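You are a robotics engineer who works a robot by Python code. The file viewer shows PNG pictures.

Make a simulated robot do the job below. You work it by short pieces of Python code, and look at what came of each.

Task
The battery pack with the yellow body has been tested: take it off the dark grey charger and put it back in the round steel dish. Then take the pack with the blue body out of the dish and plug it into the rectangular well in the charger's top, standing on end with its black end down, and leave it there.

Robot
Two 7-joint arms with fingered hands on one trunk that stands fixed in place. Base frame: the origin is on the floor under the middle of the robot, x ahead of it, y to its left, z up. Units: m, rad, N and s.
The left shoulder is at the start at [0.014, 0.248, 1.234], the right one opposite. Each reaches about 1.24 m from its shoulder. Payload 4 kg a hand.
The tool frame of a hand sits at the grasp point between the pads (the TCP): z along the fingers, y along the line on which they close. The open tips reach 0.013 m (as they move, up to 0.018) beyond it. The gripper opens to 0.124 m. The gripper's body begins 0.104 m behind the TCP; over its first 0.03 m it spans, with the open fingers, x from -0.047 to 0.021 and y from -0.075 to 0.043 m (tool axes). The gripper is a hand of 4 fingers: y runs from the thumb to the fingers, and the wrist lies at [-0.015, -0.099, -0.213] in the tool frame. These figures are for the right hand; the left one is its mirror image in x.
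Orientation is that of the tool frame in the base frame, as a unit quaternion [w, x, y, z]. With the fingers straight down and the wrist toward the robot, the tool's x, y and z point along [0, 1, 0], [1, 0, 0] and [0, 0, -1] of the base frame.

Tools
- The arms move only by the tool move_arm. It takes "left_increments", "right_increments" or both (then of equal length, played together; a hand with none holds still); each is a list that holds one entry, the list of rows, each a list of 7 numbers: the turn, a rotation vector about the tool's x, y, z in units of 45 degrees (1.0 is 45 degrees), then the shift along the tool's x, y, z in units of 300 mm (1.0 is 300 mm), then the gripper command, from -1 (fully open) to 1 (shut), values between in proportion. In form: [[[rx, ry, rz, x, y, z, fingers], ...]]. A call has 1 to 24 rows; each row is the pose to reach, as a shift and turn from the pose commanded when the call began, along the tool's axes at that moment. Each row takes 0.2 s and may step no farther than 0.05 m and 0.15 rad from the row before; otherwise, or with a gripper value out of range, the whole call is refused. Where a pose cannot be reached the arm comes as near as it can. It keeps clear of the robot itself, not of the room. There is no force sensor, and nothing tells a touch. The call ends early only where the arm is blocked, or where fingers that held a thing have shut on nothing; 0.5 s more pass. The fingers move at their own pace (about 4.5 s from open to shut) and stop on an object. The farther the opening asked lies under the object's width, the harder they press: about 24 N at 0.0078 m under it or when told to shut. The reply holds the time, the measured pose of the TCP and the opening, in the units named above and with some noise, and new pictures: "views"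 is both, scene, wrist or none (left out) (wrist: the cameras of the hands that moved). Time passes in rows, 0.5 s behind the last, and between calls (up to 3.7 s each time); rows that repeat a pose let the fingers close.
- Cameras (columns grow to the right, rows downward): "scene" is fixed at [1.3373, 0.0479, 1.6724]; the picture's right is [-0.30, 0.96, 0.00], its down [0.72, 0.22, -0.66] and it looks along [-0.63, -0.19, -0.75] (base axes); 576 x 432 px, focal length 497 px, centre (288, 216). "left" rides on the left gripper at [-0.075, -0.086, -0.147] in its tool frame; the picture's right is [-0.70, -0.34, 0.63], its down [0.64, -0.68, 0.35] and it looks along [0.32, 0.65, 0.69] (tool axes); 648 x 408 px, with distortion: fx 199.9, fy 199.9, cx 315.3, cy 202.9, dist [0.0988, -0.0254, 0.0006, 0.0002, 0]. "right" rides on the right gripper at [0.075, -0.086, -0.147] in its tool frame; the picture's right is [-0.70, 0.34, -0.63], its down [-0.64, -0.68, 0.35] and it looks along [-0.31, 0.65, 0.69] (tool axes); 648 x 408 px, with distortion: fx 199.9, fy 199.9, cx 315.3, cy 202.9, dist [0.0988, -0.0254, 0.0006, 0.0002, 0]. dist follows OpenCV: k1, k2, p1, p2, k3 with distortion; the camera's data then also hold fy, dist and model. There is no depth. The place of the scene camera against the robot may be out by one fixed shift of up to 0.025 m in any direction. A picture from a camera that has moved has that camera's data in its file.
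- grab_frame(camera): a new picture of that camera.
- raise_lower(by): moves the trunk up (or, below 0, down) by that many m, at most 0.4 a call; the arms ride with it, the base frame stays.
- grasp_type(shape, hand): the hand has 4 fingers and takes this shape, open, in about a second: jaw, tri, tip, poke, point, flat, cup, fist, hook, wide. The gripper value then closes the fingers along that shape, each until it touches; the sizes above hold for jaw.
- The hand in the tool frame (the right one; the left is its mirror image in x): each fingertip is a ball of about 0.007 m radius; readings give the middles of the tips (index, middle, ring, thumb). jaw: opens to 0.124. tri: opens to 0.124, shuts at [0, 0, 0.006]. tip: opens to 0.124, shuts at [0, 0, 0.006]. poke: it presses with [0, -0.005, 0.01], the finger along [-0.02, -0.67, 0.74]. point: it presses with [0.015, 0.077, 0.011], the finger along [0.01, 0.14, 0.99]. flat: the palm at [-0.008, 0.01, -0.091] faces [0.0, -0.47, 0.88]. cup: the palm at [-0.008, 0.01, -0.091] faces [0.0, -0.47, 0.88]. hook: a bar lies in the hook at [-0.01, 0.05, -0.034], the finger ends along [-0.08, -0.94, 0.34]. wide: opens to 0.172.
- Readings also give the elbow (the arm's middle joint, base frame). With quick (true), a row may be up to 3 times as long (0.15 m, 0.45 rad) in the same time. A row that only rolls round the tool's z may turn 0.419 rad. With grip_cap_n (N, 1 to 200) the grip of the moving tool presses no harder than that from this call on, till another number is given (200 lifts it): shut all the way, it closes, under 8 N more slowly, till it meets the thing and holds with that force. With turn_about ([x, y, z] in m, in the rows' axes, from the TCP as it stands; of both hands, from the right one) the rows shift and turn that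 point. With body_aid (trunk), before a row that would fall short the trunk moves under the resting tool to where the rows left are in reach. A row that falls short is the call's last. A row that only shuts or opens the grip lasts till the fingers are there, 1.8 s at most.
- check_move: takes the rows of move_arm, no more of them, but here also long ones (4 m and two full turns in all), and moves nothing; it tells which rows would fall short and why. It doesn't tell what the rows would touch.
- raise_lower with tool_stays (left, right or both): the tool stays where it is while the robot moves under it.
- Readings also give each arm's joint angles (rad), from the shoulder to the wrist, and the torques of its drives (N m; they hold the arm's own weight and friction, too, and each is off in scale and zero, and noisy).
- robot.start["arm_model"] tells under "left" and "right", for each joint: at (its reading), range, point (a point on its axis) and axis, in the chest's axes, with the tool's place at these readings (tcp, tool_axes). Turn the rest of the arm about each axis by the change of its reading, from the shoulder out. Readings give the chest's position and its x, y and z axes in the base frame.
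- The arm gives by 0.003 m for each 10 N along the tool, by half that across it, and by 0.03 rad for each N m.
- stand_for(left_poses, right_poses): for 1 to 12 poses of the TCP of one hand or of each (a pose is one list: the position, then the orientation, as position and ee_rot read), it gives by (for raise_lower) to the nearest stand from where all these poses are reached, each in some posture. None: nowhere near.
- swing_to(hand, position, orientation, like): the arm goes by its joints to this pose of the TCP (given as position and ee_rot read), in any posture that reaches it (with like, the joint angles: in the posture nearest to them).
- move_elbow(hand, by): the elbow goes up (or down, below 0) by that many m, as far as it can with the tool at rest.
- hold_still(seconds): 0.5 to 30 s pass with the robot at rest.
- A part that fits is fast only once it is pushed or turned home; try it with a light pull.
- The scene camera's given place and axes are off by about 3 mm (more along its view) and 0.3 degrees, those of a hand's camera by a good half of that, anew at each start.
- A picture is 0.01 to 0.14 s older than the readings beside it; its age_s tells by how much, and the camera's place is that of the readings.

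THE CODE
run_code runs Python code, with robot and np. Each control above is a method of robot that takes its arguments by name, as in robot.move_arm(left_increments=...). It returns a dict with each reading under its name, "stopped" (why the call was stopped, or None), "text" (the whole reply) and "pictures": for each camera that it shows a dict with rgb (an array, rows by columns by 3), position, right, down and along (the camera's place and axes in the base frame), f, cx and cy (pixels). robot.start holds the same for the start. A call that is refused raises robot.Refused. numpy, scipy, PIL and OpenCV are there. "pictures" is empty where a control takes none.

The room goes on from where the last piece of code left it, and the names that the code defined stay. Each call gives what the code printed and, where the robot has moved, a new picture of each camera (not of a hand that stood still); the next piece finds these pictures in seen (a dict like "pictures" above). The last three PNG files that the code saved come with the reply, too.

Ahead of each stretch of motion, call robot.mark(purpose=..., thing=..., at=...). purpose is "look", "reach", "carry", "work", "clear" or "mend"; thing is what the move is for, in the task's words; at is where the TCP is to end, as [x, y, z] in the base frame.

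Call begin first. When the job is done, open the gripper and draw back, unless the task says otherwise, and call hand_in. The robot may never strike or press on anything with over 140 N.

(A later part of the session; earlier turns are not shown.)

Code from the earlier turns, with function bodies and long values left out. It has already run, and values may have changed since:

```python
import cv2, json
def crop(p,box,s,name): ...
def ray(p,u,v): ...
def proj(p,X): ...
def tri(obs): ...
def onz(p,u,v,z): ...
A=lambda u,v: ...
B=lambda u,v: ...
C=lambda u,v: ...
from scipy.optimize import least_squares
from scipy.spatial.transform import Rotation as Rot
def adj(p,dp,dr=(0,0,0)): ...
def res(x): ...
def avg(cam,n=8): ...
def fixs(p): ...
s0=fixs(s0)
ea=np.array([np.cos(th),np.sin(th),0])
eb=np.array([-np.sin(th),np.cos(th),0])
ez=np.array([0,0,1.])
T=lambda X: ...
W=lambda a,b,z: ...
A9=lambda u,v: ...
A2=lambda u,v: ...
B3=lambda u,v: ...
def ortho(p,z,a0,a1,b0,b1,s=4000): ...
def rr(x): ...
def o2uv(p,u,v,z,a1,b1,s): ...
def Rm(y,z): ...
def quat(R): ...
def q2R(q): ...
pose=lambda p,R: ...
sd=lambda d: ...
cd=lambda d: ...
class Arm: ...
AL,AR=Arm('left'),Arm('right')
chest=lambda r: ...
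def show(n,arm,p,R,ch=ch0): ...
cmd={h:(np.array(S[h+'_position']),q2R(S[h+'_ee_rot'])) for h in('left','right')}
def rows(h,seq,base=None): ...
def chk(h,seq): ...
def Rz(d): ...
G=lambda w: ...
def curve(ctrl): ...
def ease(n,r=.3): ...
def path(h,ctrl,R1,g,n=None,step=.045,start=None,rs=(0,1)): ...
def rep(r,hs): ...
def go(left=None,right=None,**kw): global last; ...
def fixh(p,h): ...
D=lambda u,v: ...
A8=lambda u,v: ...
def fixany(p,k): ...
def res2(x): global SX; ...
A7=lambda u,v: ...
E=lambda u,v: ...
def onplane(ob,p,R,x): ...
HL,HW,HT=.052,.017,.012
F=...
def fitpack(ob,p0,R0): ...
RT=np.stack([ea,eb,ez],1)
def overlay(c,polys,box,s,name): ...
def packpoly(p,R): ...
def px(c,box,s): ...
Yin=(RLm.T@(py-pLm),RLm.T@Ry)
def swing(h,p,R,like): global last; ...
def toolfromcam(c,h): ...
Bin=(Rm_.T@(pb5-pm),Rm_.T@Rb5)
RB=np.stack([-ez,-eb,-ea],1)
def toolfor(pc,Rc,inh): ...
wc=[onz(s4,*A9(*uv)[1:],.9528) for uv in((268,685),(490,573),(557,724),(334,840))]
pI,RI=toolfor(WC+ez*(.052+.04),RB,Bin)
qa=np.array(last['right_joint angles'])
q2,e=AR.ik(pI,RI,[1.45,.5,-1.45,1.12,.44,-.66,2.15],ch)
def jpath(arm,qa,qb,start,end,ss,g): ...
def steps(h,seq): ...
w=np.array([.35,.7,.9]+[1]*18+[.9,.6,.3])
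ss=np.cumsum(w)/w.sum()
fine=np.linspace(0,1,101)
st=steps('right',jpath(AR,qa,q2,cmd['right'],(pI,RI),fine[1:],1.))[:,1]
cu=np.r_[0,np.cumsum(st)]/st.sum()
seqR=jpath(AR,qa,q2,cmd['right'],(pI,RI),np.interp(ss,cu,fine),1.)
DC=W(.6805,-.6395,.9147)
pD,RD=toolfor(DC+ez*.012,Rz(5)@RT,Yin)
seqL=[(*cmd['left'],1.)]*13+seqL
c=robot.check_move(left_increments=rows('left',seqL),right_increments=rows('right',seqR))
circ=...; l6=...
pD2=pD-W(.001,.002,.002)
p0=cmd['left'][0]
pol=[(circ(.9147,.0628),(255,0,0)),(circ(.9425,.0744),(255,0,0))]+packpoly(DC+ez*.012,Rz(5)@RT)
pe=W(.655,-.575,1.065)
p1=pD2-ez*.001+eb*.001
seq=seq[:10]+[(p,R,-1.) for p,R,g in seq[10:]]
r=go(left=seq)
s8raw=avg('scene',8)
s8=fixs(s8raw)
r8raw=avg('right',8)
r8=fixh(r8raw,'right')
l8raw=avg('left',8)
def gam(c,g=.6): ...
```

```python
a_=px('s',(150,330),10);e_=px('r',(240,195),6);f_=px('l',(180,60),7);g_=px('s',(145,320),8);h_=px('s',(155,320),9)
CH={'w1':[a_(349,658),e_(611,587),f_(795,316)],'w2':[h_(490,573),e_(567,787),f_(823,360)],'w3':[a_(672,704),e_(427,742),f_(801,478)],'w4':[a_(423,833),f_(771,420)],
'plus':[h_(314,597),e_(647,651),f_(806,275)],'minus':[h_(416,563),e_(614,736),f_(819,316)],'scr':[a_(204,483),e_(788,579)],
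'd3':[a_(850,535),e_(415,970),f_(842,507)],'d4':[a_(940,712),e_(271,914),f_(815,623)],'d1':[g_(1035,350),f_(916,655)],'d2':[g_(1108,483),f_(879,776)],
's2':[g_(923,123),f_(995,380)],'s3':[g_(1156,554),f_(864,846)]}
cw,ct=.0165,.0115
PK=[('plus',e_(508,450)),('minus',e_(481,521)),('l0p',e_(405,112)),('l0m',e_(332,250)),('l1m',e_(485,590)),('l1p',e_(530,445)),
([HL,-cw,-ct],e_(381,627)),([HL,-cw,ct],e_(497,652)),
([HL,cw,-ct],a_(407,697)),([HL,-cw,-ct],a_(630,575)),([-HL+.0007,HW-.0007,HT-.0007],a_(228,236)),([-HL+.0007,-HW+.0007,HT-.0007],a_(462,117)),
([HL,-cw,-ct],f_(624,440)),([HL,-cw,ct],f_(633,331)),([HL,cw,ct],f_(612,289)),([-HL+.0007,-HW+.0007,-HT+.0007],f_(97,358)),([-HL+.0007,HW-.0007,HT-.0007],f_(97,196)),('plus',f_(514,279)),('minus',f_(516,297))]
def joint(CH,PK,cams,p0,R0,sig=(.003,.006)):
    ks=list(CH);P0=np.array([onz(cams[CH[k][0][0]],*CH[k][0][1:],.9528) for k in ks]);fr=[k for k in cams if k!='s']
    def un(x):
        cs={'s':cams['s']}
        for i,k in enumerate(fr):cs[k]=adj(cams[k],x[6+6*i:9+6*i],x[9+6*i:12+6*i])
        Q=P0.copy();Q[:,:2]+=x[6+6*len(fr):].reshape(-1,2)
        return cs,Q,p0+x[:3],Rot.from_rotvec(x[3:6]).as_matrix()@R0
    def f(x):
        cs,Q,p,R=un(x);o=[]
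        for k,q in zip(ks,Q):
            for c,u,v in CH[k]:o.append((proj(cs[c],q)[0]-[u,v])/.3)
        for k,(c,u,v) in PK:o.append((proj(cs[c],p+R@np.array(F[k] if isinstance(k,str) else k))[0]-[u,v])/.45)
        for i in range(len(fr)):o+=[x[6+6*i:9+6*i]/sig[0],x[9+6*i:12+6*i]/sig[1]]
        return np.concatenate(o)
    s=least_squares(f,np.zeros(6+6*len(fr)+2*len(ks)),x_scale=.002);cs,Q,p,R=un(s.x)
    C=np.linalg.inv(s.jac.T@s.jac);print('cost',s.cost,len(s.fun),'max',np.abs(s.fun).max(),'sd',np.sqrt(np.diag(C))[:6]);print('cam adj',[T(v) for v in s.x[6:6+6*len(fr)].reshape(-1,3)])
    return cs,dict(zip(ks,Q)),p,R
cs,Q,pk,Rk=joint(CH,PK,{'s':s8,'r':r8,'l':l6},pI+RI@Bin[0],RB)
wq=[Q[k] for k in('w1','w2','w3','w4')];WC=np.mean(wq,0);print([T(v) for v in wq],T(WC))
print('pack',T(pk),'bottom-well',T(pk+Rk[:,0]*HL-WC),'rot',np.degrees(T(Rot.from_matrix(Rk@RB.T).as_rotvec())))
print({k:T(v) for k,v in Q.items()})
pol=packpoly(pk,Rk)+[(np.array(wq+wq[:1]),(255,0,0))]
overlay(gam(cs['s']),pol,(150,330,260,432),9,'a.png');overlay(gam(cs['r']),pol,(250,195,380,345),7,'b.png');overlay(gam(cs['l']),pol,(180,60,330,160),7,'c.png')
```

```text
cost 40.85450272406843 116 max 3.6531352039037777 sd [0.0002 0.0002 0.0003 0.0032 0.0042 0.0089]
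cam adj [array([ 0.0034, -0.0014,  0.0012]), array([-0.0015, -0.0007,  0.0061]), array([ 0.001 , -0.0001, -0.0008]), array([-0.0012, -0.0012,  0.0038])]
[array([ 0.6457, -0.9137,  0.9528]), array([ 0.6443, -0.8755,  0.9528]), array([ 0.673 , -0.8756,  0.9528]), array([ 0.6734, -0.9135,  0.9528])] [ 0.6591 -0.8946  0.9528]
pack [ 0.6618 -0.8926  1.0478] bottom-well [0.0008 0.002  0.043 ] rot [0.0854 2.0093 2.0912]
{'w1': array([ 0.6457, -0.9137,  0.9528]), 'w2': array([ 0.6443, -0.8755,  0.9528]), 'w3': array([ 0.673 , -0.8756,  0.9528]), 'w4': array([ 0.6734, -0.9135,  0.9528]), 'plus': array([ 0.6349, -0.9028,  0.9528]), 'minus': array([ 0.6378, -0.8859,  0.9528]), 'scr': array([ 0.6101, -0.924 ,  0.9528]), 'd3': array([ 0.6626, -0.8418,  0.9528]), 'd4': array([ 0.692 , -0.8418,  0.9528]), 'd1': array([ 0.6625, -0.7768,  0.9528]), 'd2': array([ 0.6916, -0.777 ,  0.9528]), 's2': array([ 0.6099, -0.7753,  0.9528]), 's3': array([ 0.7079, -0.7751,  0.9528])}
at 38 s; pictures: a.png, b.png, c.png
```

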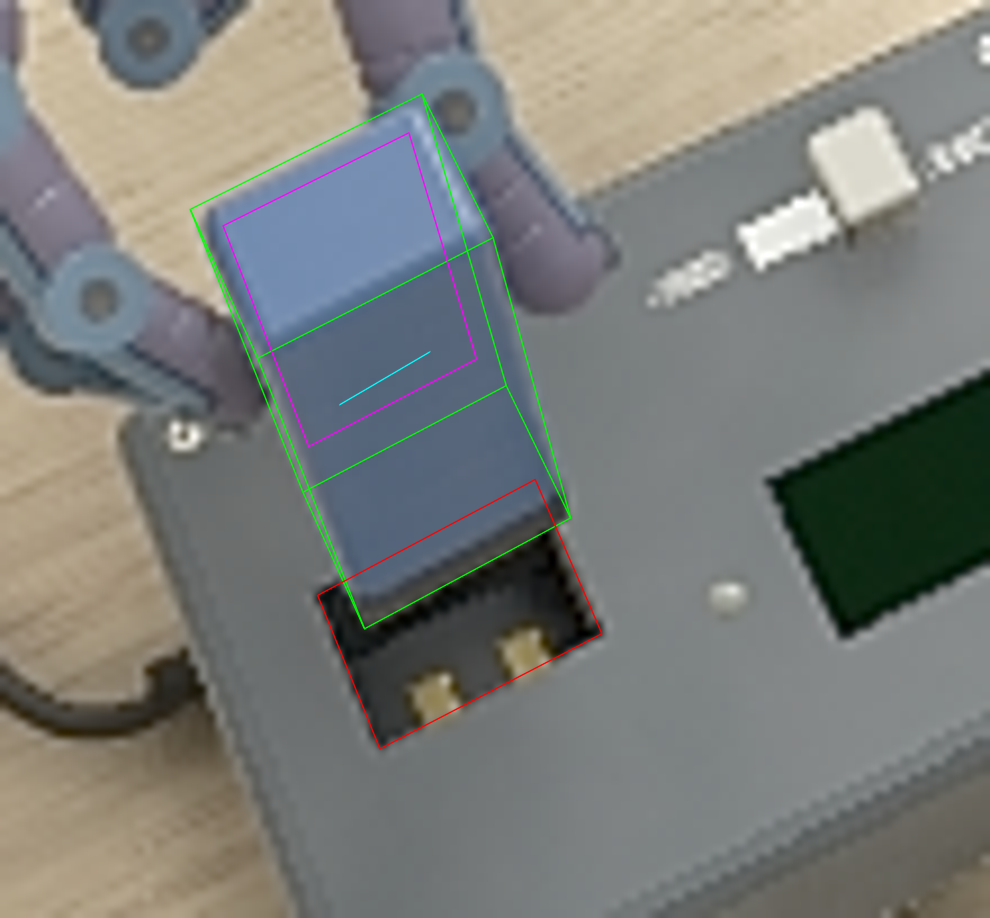

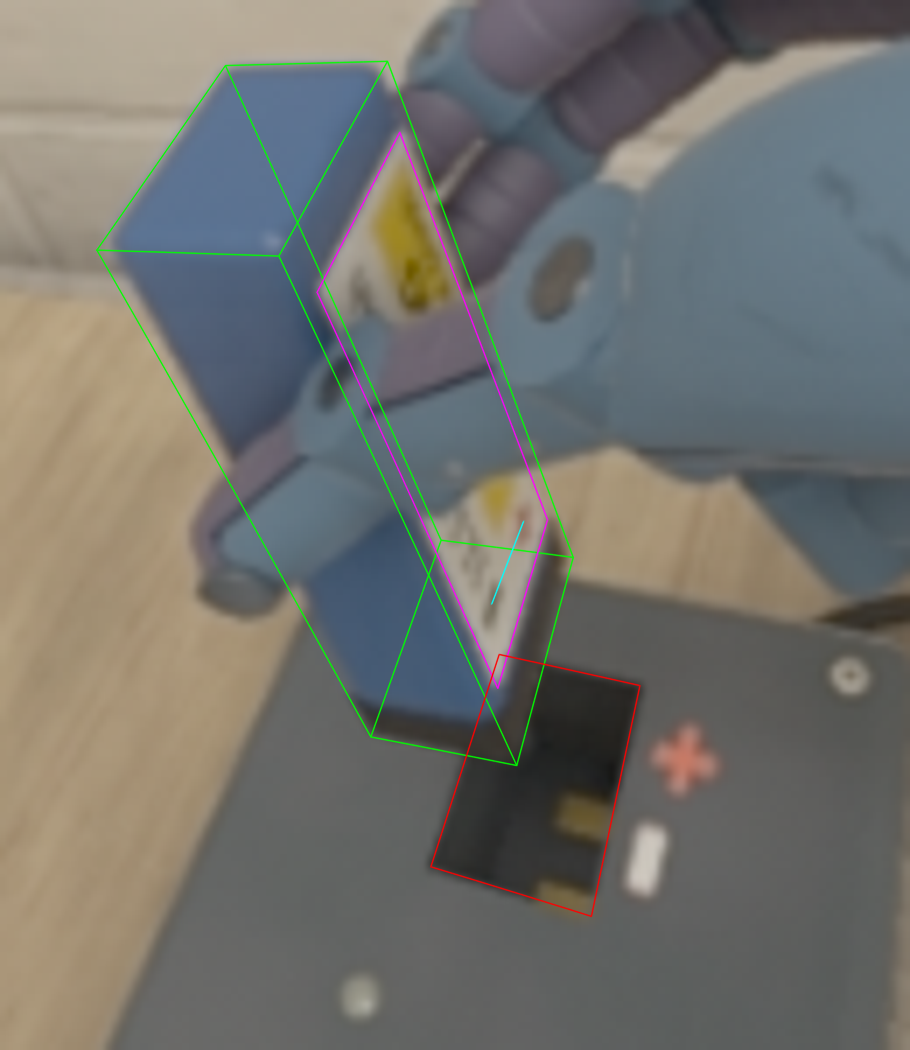

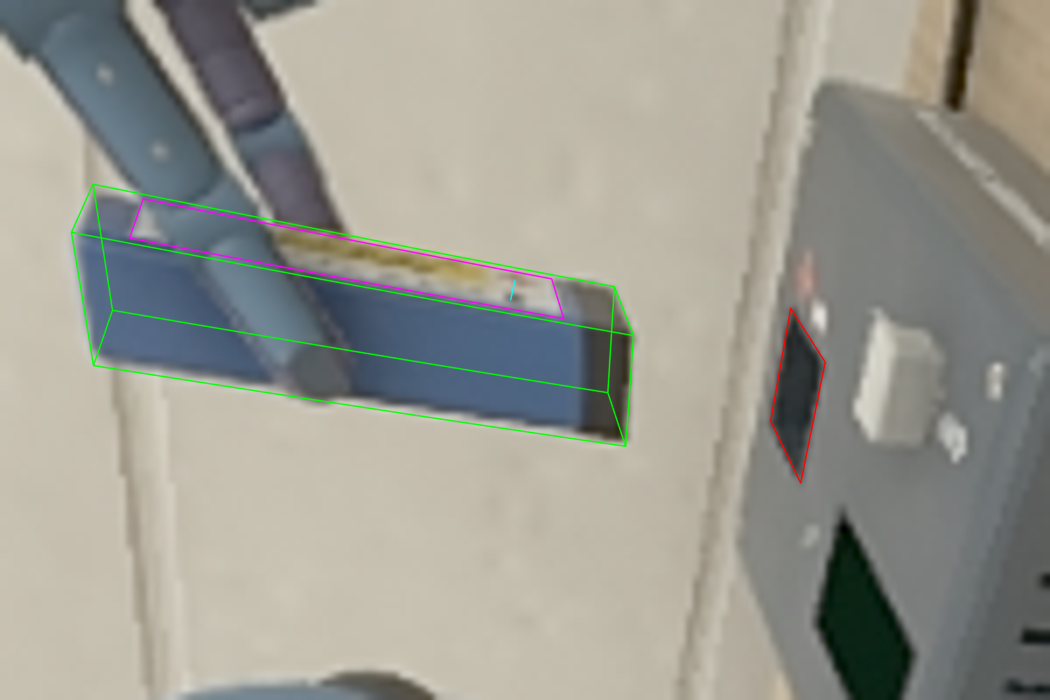

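```python
Bin=(RI.T@(pk-pI),RI.T@Rk)
def at(h):return toolfor(WC+ez*(HL+h),RB,Bin)
pA,RA=at(.015)
robot.mark(purpose='carry',thing='pack with the blue body, into the well of the charger',at=at(-.03)[0].tolist())
seq=path('right',[pA],RA,1.,n=3)+[(at(h)[0],RA,1.) for h in(.009,.004,0,-.004,-.008,-.012)]
r=go(right=seq,views='both')
def look():
    s=fixs(avg('scene',4));rr_=fixh(avg('right',4),'right');l=fixh(avg('left',4),'left')
    dp=cs['r']['position']-r8['position'];M=lambda c:np.array([c['right'],c['down'],c['along']])
    rr_=adj(rr_,dp,Rot.from_matrix(M(cs['r']).T@M(r8)).as_rotvec())
    return s,rr_,l
def show3(p,R):
    global V
    V=look();pol=packpoly(p,R)+[(np.array(wq+wq[:1]),(255,0,0))]
    overlay(gam(V[0]),pol,(140,325,270,432),8,'a.png');overlay(gam(V[1]),pol,(250,185,390,345),6,'b.png');overlay(gam(V[2]),pol,(260,70,400,190),7,'c.png')
show3(cmd['right'][0]+RA@Bin[0],RB)
```

```text
t 40.6 stopped None chest [-0.0178, -0.001, 1.2319]
right T [ 0.6517 -0.8898  1.0105] err [ 0.0011 -0.0006  0.0006] rot err [-0.0011  0.0007 -0.0005] gap 0.0336
  q [1.449, 0.543, -1.592, 1.216, 0.284, -0.709, 2.548] tau [64.86, 2.39, 27.91, -0.86, -0.8, 0.04, 0.19] elbow [-0.0067 -0.6785  1.1694]
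  tips tool [[0.0086, 0.0272, 0.007], [-0.0092, 0.0265, 0.0065], [-0.0243, -0.0055, -0.0787], [-0.0005, -0.0193, 0.0082]]
  tips T [[0.6602, -0.9172, 1.017], [0.651, -0.9172, 1.0017], [0.5718, -0.8775, 1.0272], [0.6598, -0.8715, 1.0044]]
{"right joints allow a turn about the tool's z of": [2.269, -0.873]}
at 41 s; pictures: scene, right, a.png, b.png, c.png
```

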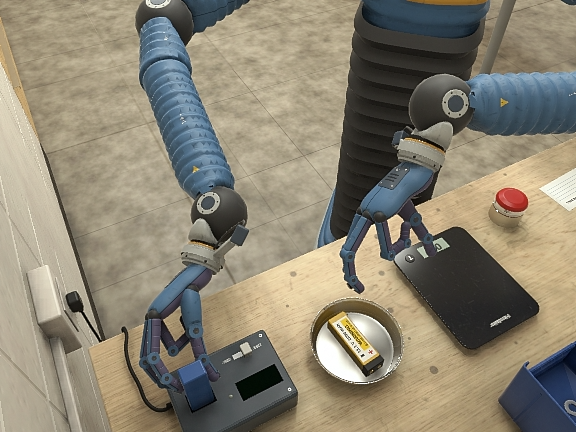

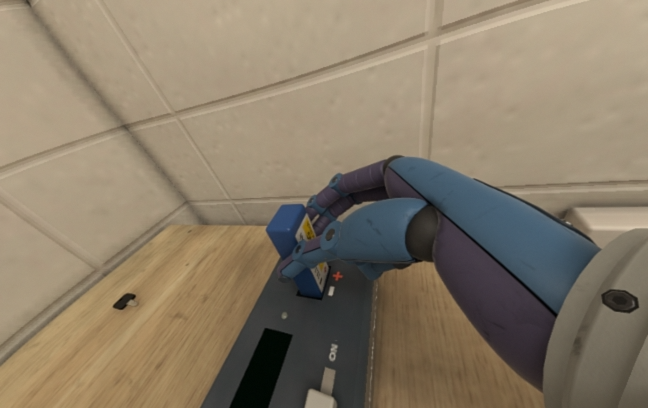

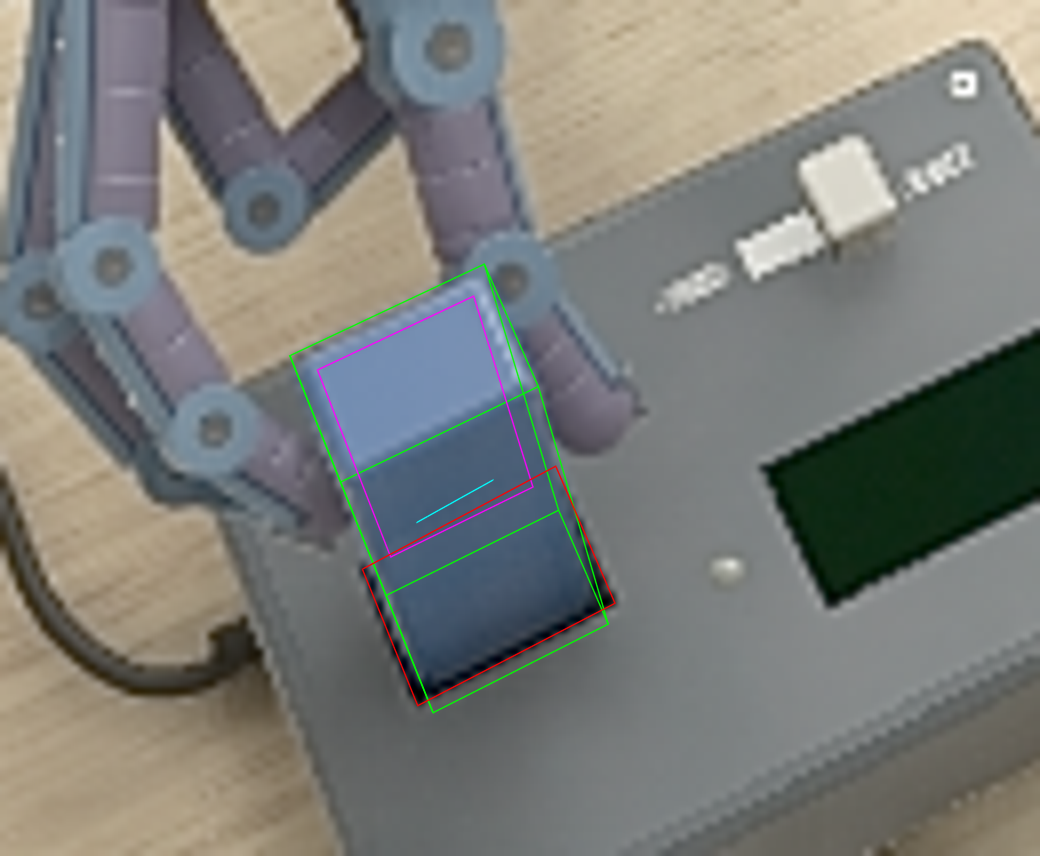

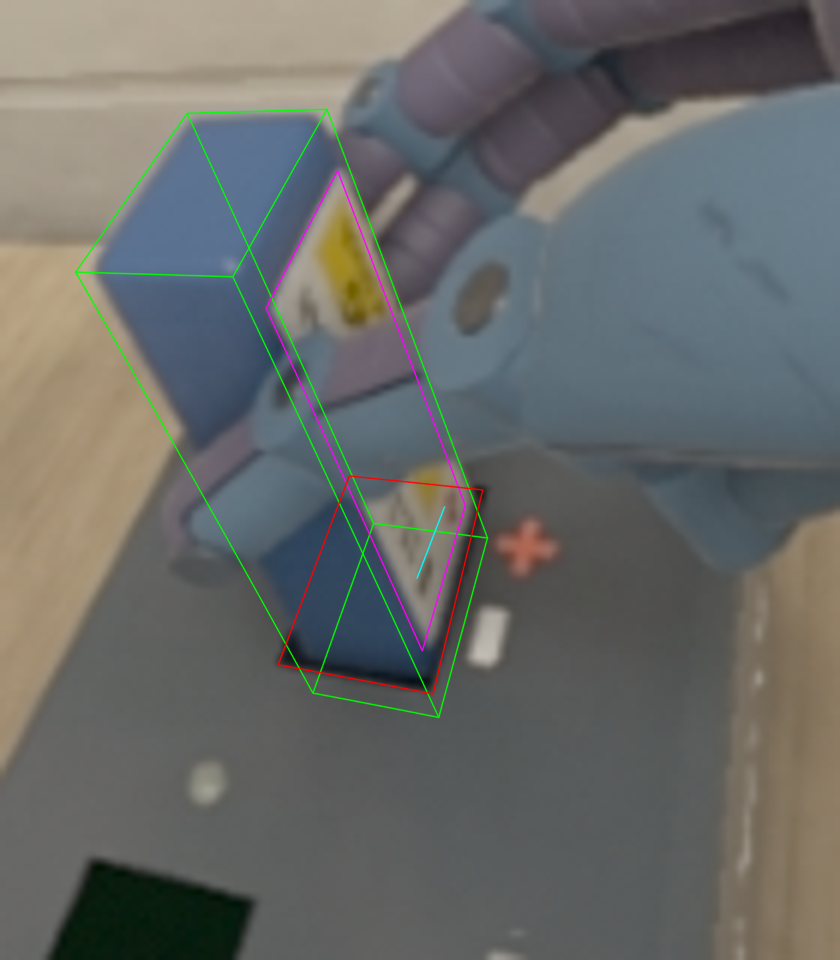

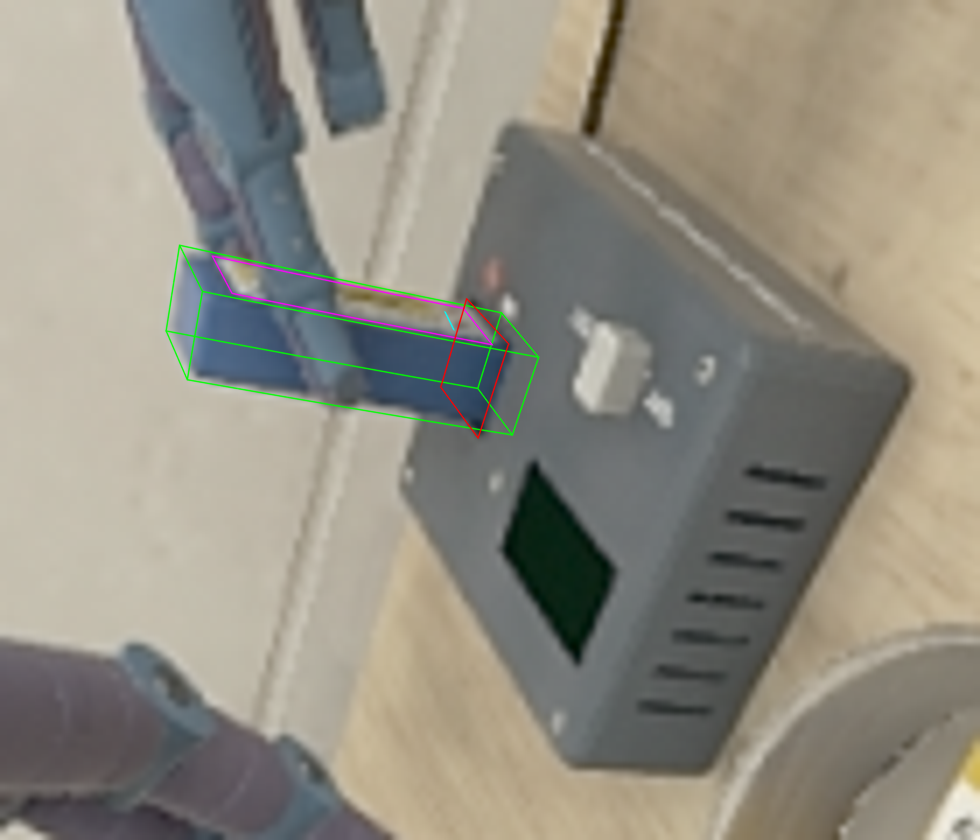

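```python
Vin=V
robot.mark(purpose='work',thing='pack with the blue body: press it home in the well',at=at(-.036)[0].tolist())
r=go(right=[(at(h)[0],RA,1.) for h in(-.016,-.021,-.025,-.028,-.031,-.034,-.036)])
show3(WC+ez*(HL-.029),RB)
```

```text
t 43.1 stopped None chest [-0.0189, -0.0002, 1.2348]
right T [ 0.65   -0.8889  0.9912] err [-0.0005  0.0004  0.0053] rot err [-0.0054 -0.0022  0.0002] gap 0.0339
  q [1.421, 0.536, -1.59, 1.201, 0.239, -0.695, 2.58] tau [51.3, 1.5, 17.9, -2.0, 0.29, -0.21, -0.37] elbow [-0.0066 -0.6766  1.1548]
  tips tool [[0.0086, 0.0272, 0.007], [-0.0075, 0.0268, 0.0062], [-0.0243, -0.0055, -0.0787], [0.0004, -0.0192, 0.0083]]
  tips T [[0.6586, -0.9162, 0.9978], [0.65, -0.9165, 0.9841], [0.5701, -0.8765, 1.0077], [0.6587, -0.8707, 0.9858]]
{"right joints allow a turn about the tool's z of": [2.269, -0.873]}
at 44 s; pictures: scene, right, a.png, b.png, c.png
```

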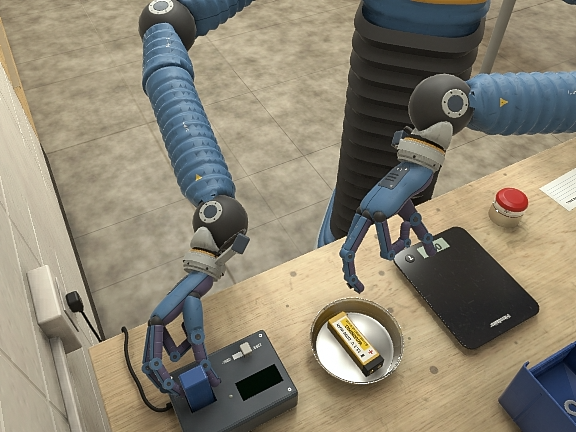

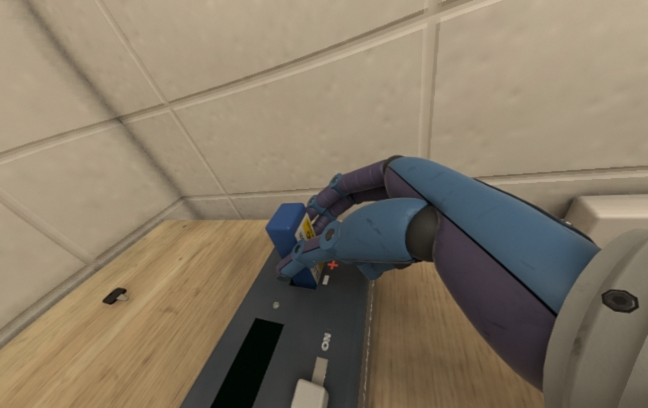

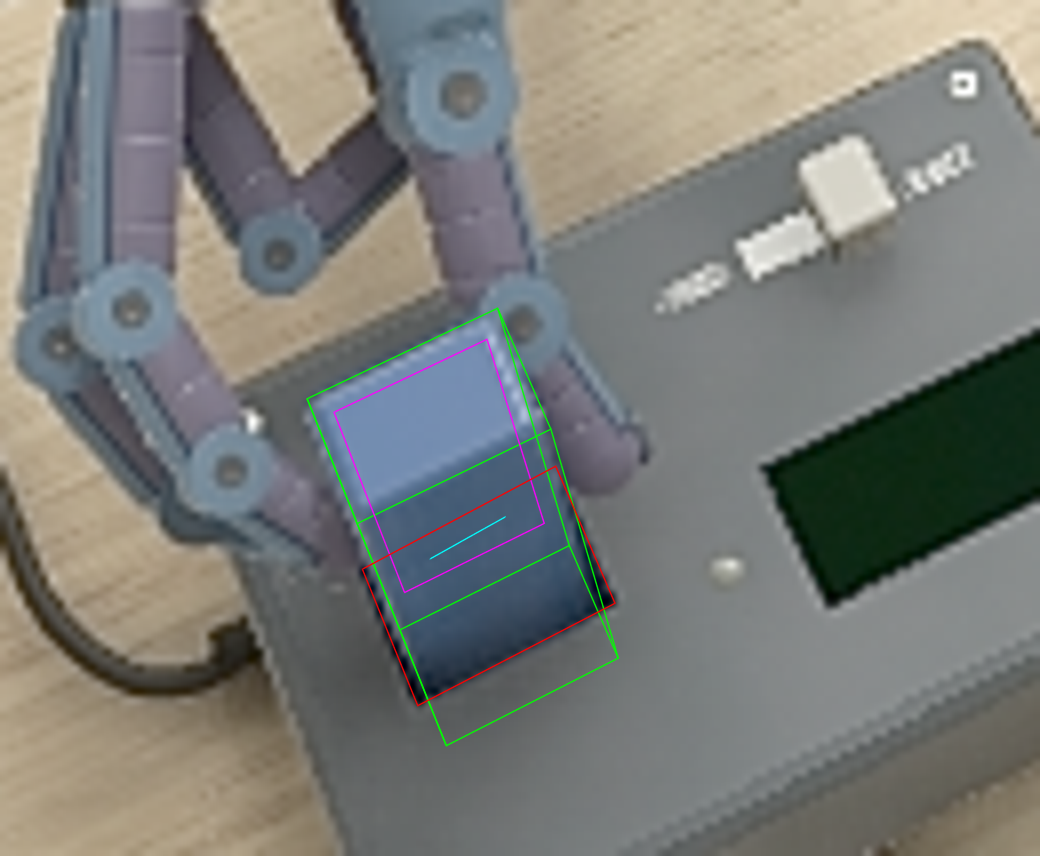

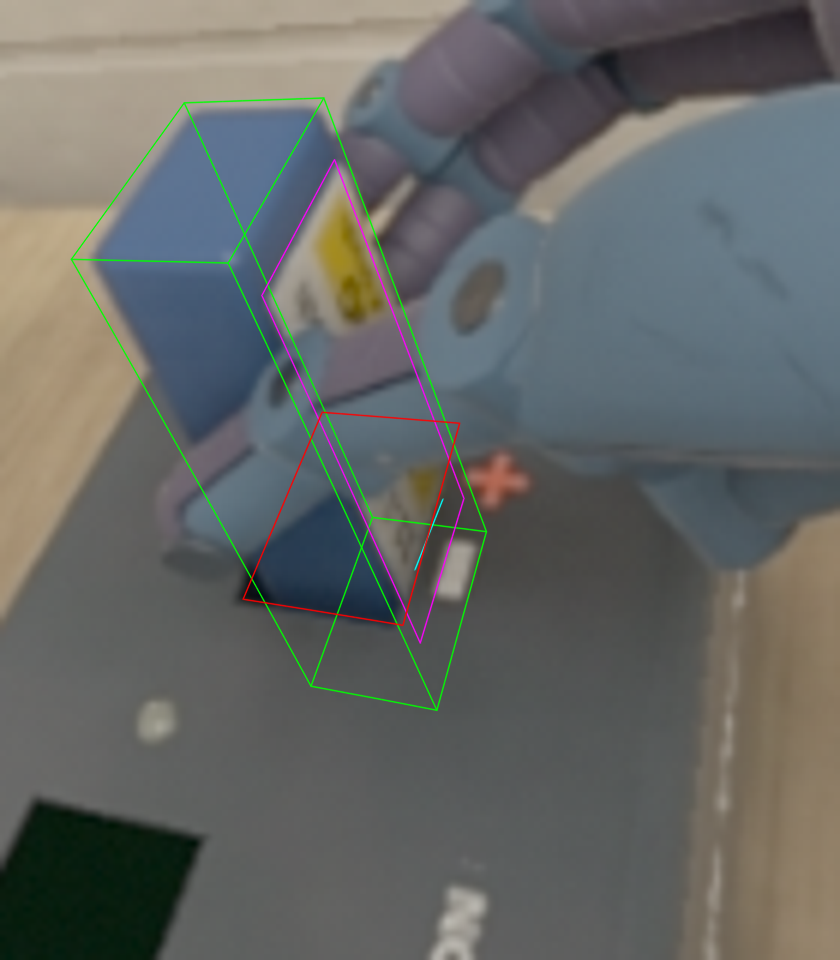

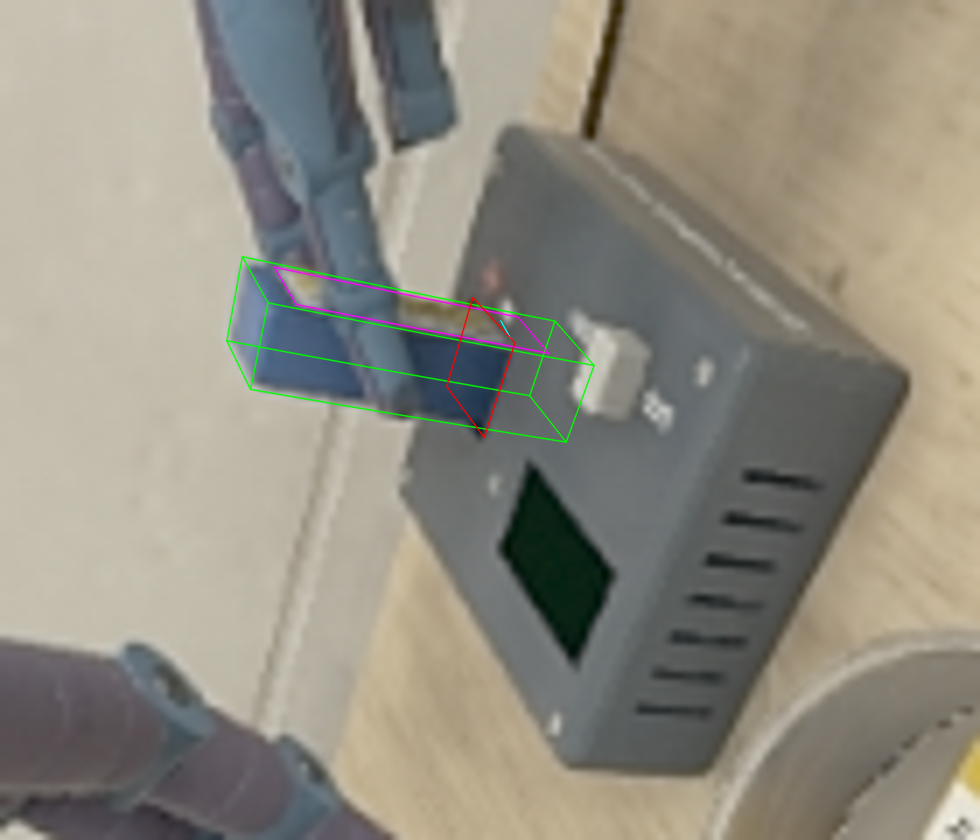

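```python
a2=px(cs['s'],(150,330),10);e2=px(cs['r'],(240,195),6)
def ona(ob,a):
    o,d=ray(*ob);return T(o+d*(a-o@ea)/(d@ea))
def onb(ob,b):
    o,d=ray(*ob);return T(o+d*(b-o@eb)/(d@eb))
print('near wall foot',ona(a2(400,722),.6452),ona(a2(560,632),.6452))
print('far wall foot',ona(e2(484,745),.6732),ona(e2(505,670),.6732))
print('right wall foot',onb(e2(560,650),-.9136))
for d_ in(.03,):
    pol=[(np.array(wq+wq[:1]),(255,0,0)),(np.array(wq+wq[:1])-ez*d_,(0,255,0)),(np.array(wq+wq[:1])-ez*.035,(0,120,255))]
    br=lambda c:{**c,'rgb':np.clip(c['rgb']*4,0,255)}
    overlay(br(s0|{k:s8[k] for k in('position','right','down','along')}),pol,(178,378,225,420),18,'a.png');overlay(br(cs['r']),pol,(300,280,355,340),15,'b.png')
```

```text
near wall foot [ 0.6452 -0.9107  0.9245] [ 0.6452 -0.8846  0.9281]
far wall foot [ 0.6732 -0.889   0.9226] [ 0.6732 -0.9047  0.9235]
right wall foot [ 0.6631 -0.9136  0.92  ]
at 44 s; pictures: a.png, b.png
```

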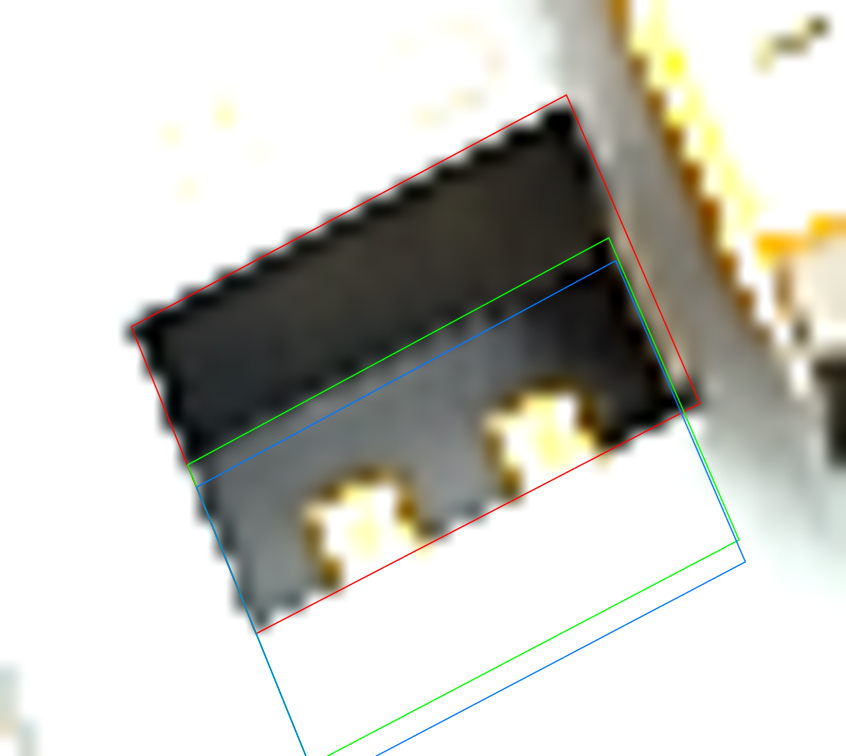

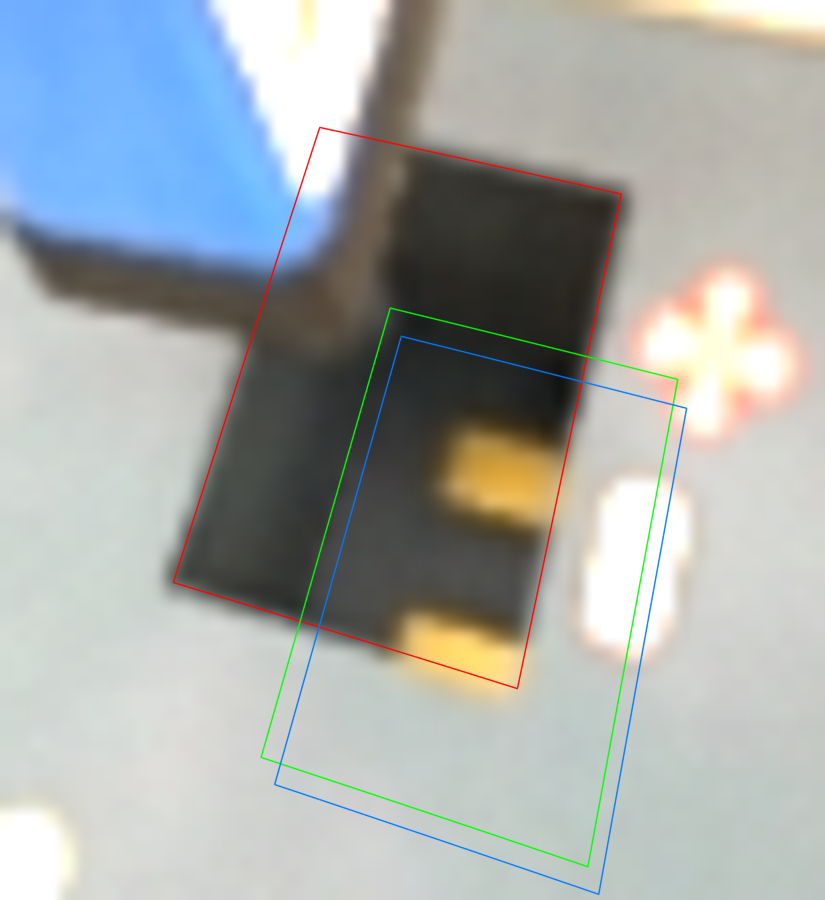

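```python
V1=V
r=go(right=[(at(h)[0],RA,1.) for h in(-.038,-.040,-.0415)])
show3(WC+ez*(HL-.029),RB);V2=V
def shift(c0,c1,box):
    g=lambda c:cv2.GaussianBlur(np.asarray(c['rgb'],np.float32).mean(2),(0,0),.7)
    t=g(c0)[box[1]:box[3],box[0]:box[2]];Wm=np.array([[1,0,box[0]],[0,1,box[1]]],np.float32)
    cc,Wm=cv2.findTransformECC(t,g(c1),Wm,cv2.MOTION_TRANSLATION,(3,100,1e-6),None,1)
    return np.round(Wm[:,2]-box[:2],2)
def cmpv(Va,Vb):
    print('left cam pack top',shift(Va[2],Vb[2],(287,112,304,130)),'charger',shift(Va[2],Vb[2],(330,135,352,170)),'(1px~2mm)')
    print('scene pack top',shift(Va[0],Vb[0],(178,366,202,392)),'charger',shift(Va[0],Vb[0],(230,360,290,405)))
cmpv(V1,V2)
```

```text
t 46.5 stopped None chest [-0.0196, -0.0012, 1.2353]
right T [ 0.6505 -0.8889  0.9908] err [-0.0001  0.0004  0.0104] rot err [-0.0057 -0.0051 -0.001 ] gap 0.0325
  q [1.415, 0.534, -1.585, 1.196, 0.234, -0.691, 2.581] tau [40.49, 2.9, 11.88, -1.09, 1.15, -0.48, -0.9] elbow [-0.0033 -0.6764  1.1536]
  tips tool [[0.0086, 0.0272, 0.007], [-0.0075, 0.0268, 0.0062], [-0.0243, -0.0055, -0.0787], [0.0016, -0.0201, 0.0075]]
  tips T [[0.6589, -0.9162, 0.9974], [0.6504, -0.9165, 0.9837], [0.5705, -0.8764, 1.007], [0.6591, -0.8696, 0.9867]]
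{"right joints allow a turn about the tool's z of": [2.443, -0.873]}
left cam pack top [0.23 0.1 ] charger [0.14 0.05] (1px~2mm)
scene pack top [-0.02  0.15] charger [0.05 0.12]
at 47 s; pictures: scene, a.png, b.png, c.png
```

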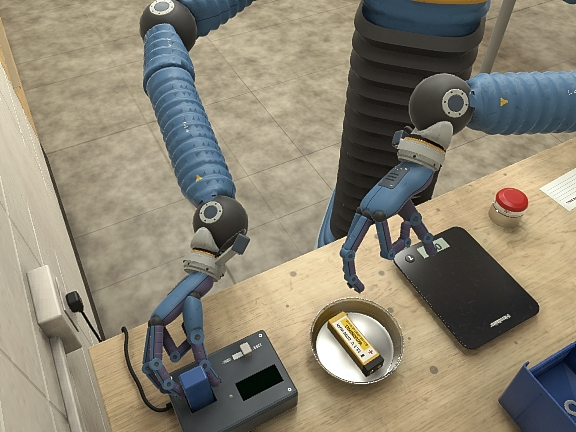

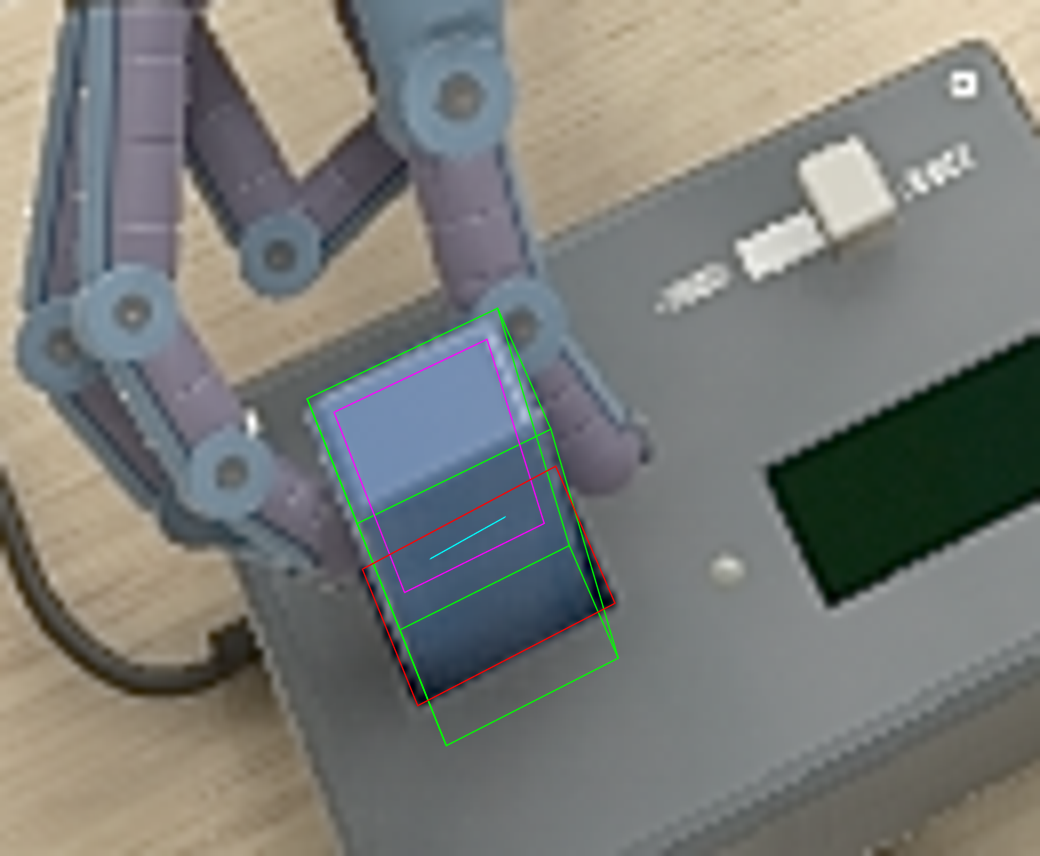

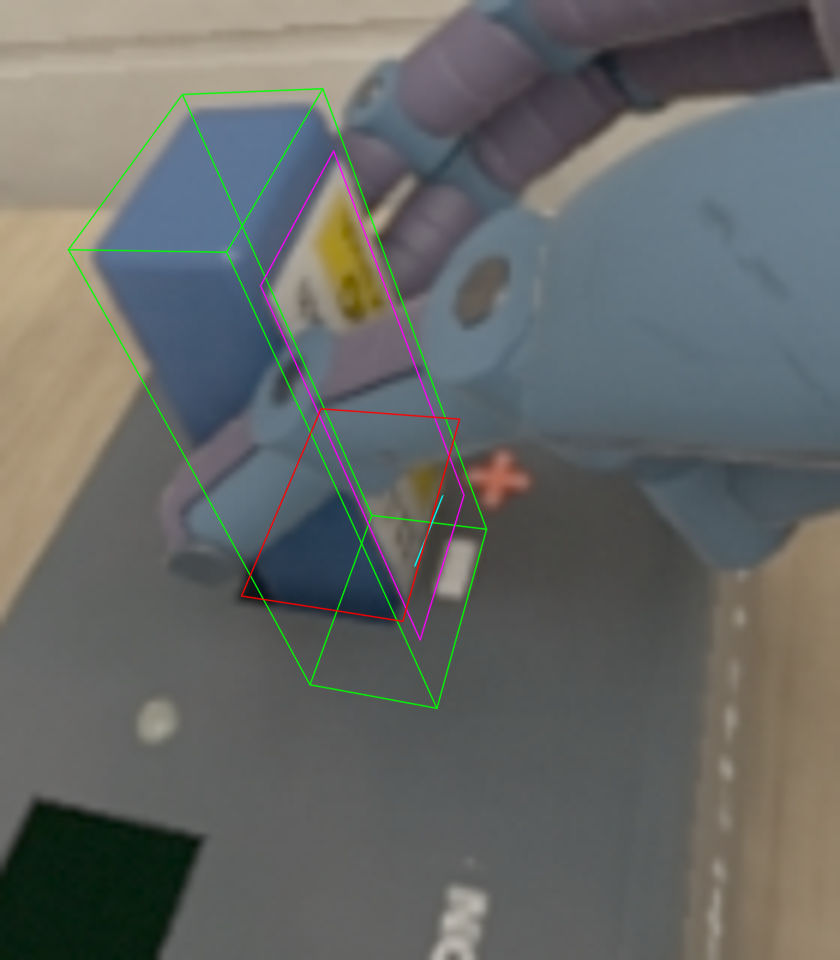

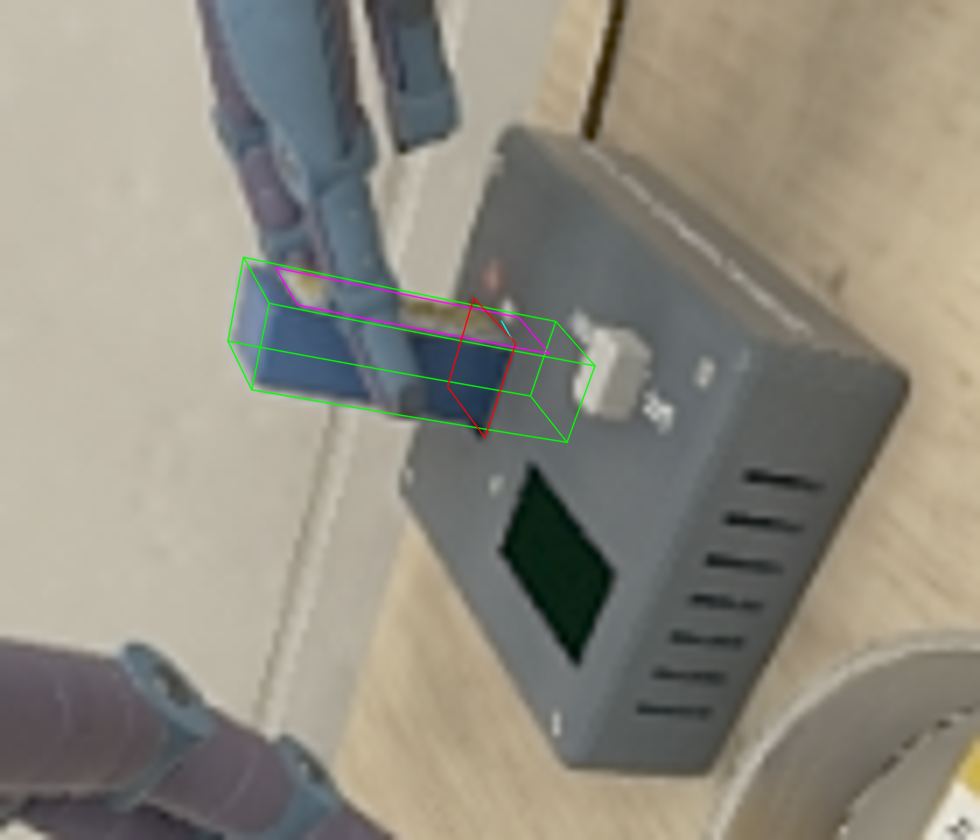

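```python
robot.mark(purpose='work',thing='pack with the blue body: light pull to check the fit',at=at(-.027)[0].tolist())
r=go(right=[(at(h)[0],RA,1.) for h in(-.037,-.032,-.029,-.027)])
show3(WC+ez*(HL-.029),RB);V3=V
cmpv(V2,V3);cmpv(V1,V3)
```

```text
t 48.8 stopped None chest [-0.017, -0.0002, 1.2337]
right T [ 0.6508 -0.8874  0.9965] err [0.0003 0.0019 0.0016] rot err [ 0.0041  0.0014 -0.0005] gap 0.0325
  q [1.422, 0.538, -1.58, 1.206, 0.258, -0.702, 2.557] tau [63.51, 2.13, 28.6, -0.97, -1.02, 0.24, 0.12] elbow [-0.0065 -0.6771  1.1562]
  tips tool [[0.008, 0.028, 0.0071], [-0.0085, 0.0281, 0.0059], [-0.0243, -0.0055, -0.0787], [-0.0025, -0.0201, 0.0076]]
  tips T [[0.6591, -0.9156, 1.0023], [0.6499, -0.9163, 0.9886], [0.5709, -0.8752, 1.0134], [0.6575, -0.8683, 0.989]]
{"right joints allow a turn about the tool's z of": [2.269, -0.873]}
left cam pack top [-1.18 -0.27] charger [-0.13 -0.09] (1px~2mm)
scene pack top [ 0.56 -0.99] charger [-0.01 -0.01]
left cam pack top [-0.92 -0.18] charger [-0.01 -0.04] (1px~2mm)
scene pack top [ 0.56 -0.84] charger [0.01 0.1 ]
at 49 s; pictures: scene, right, a.png, b.png, c.png
```

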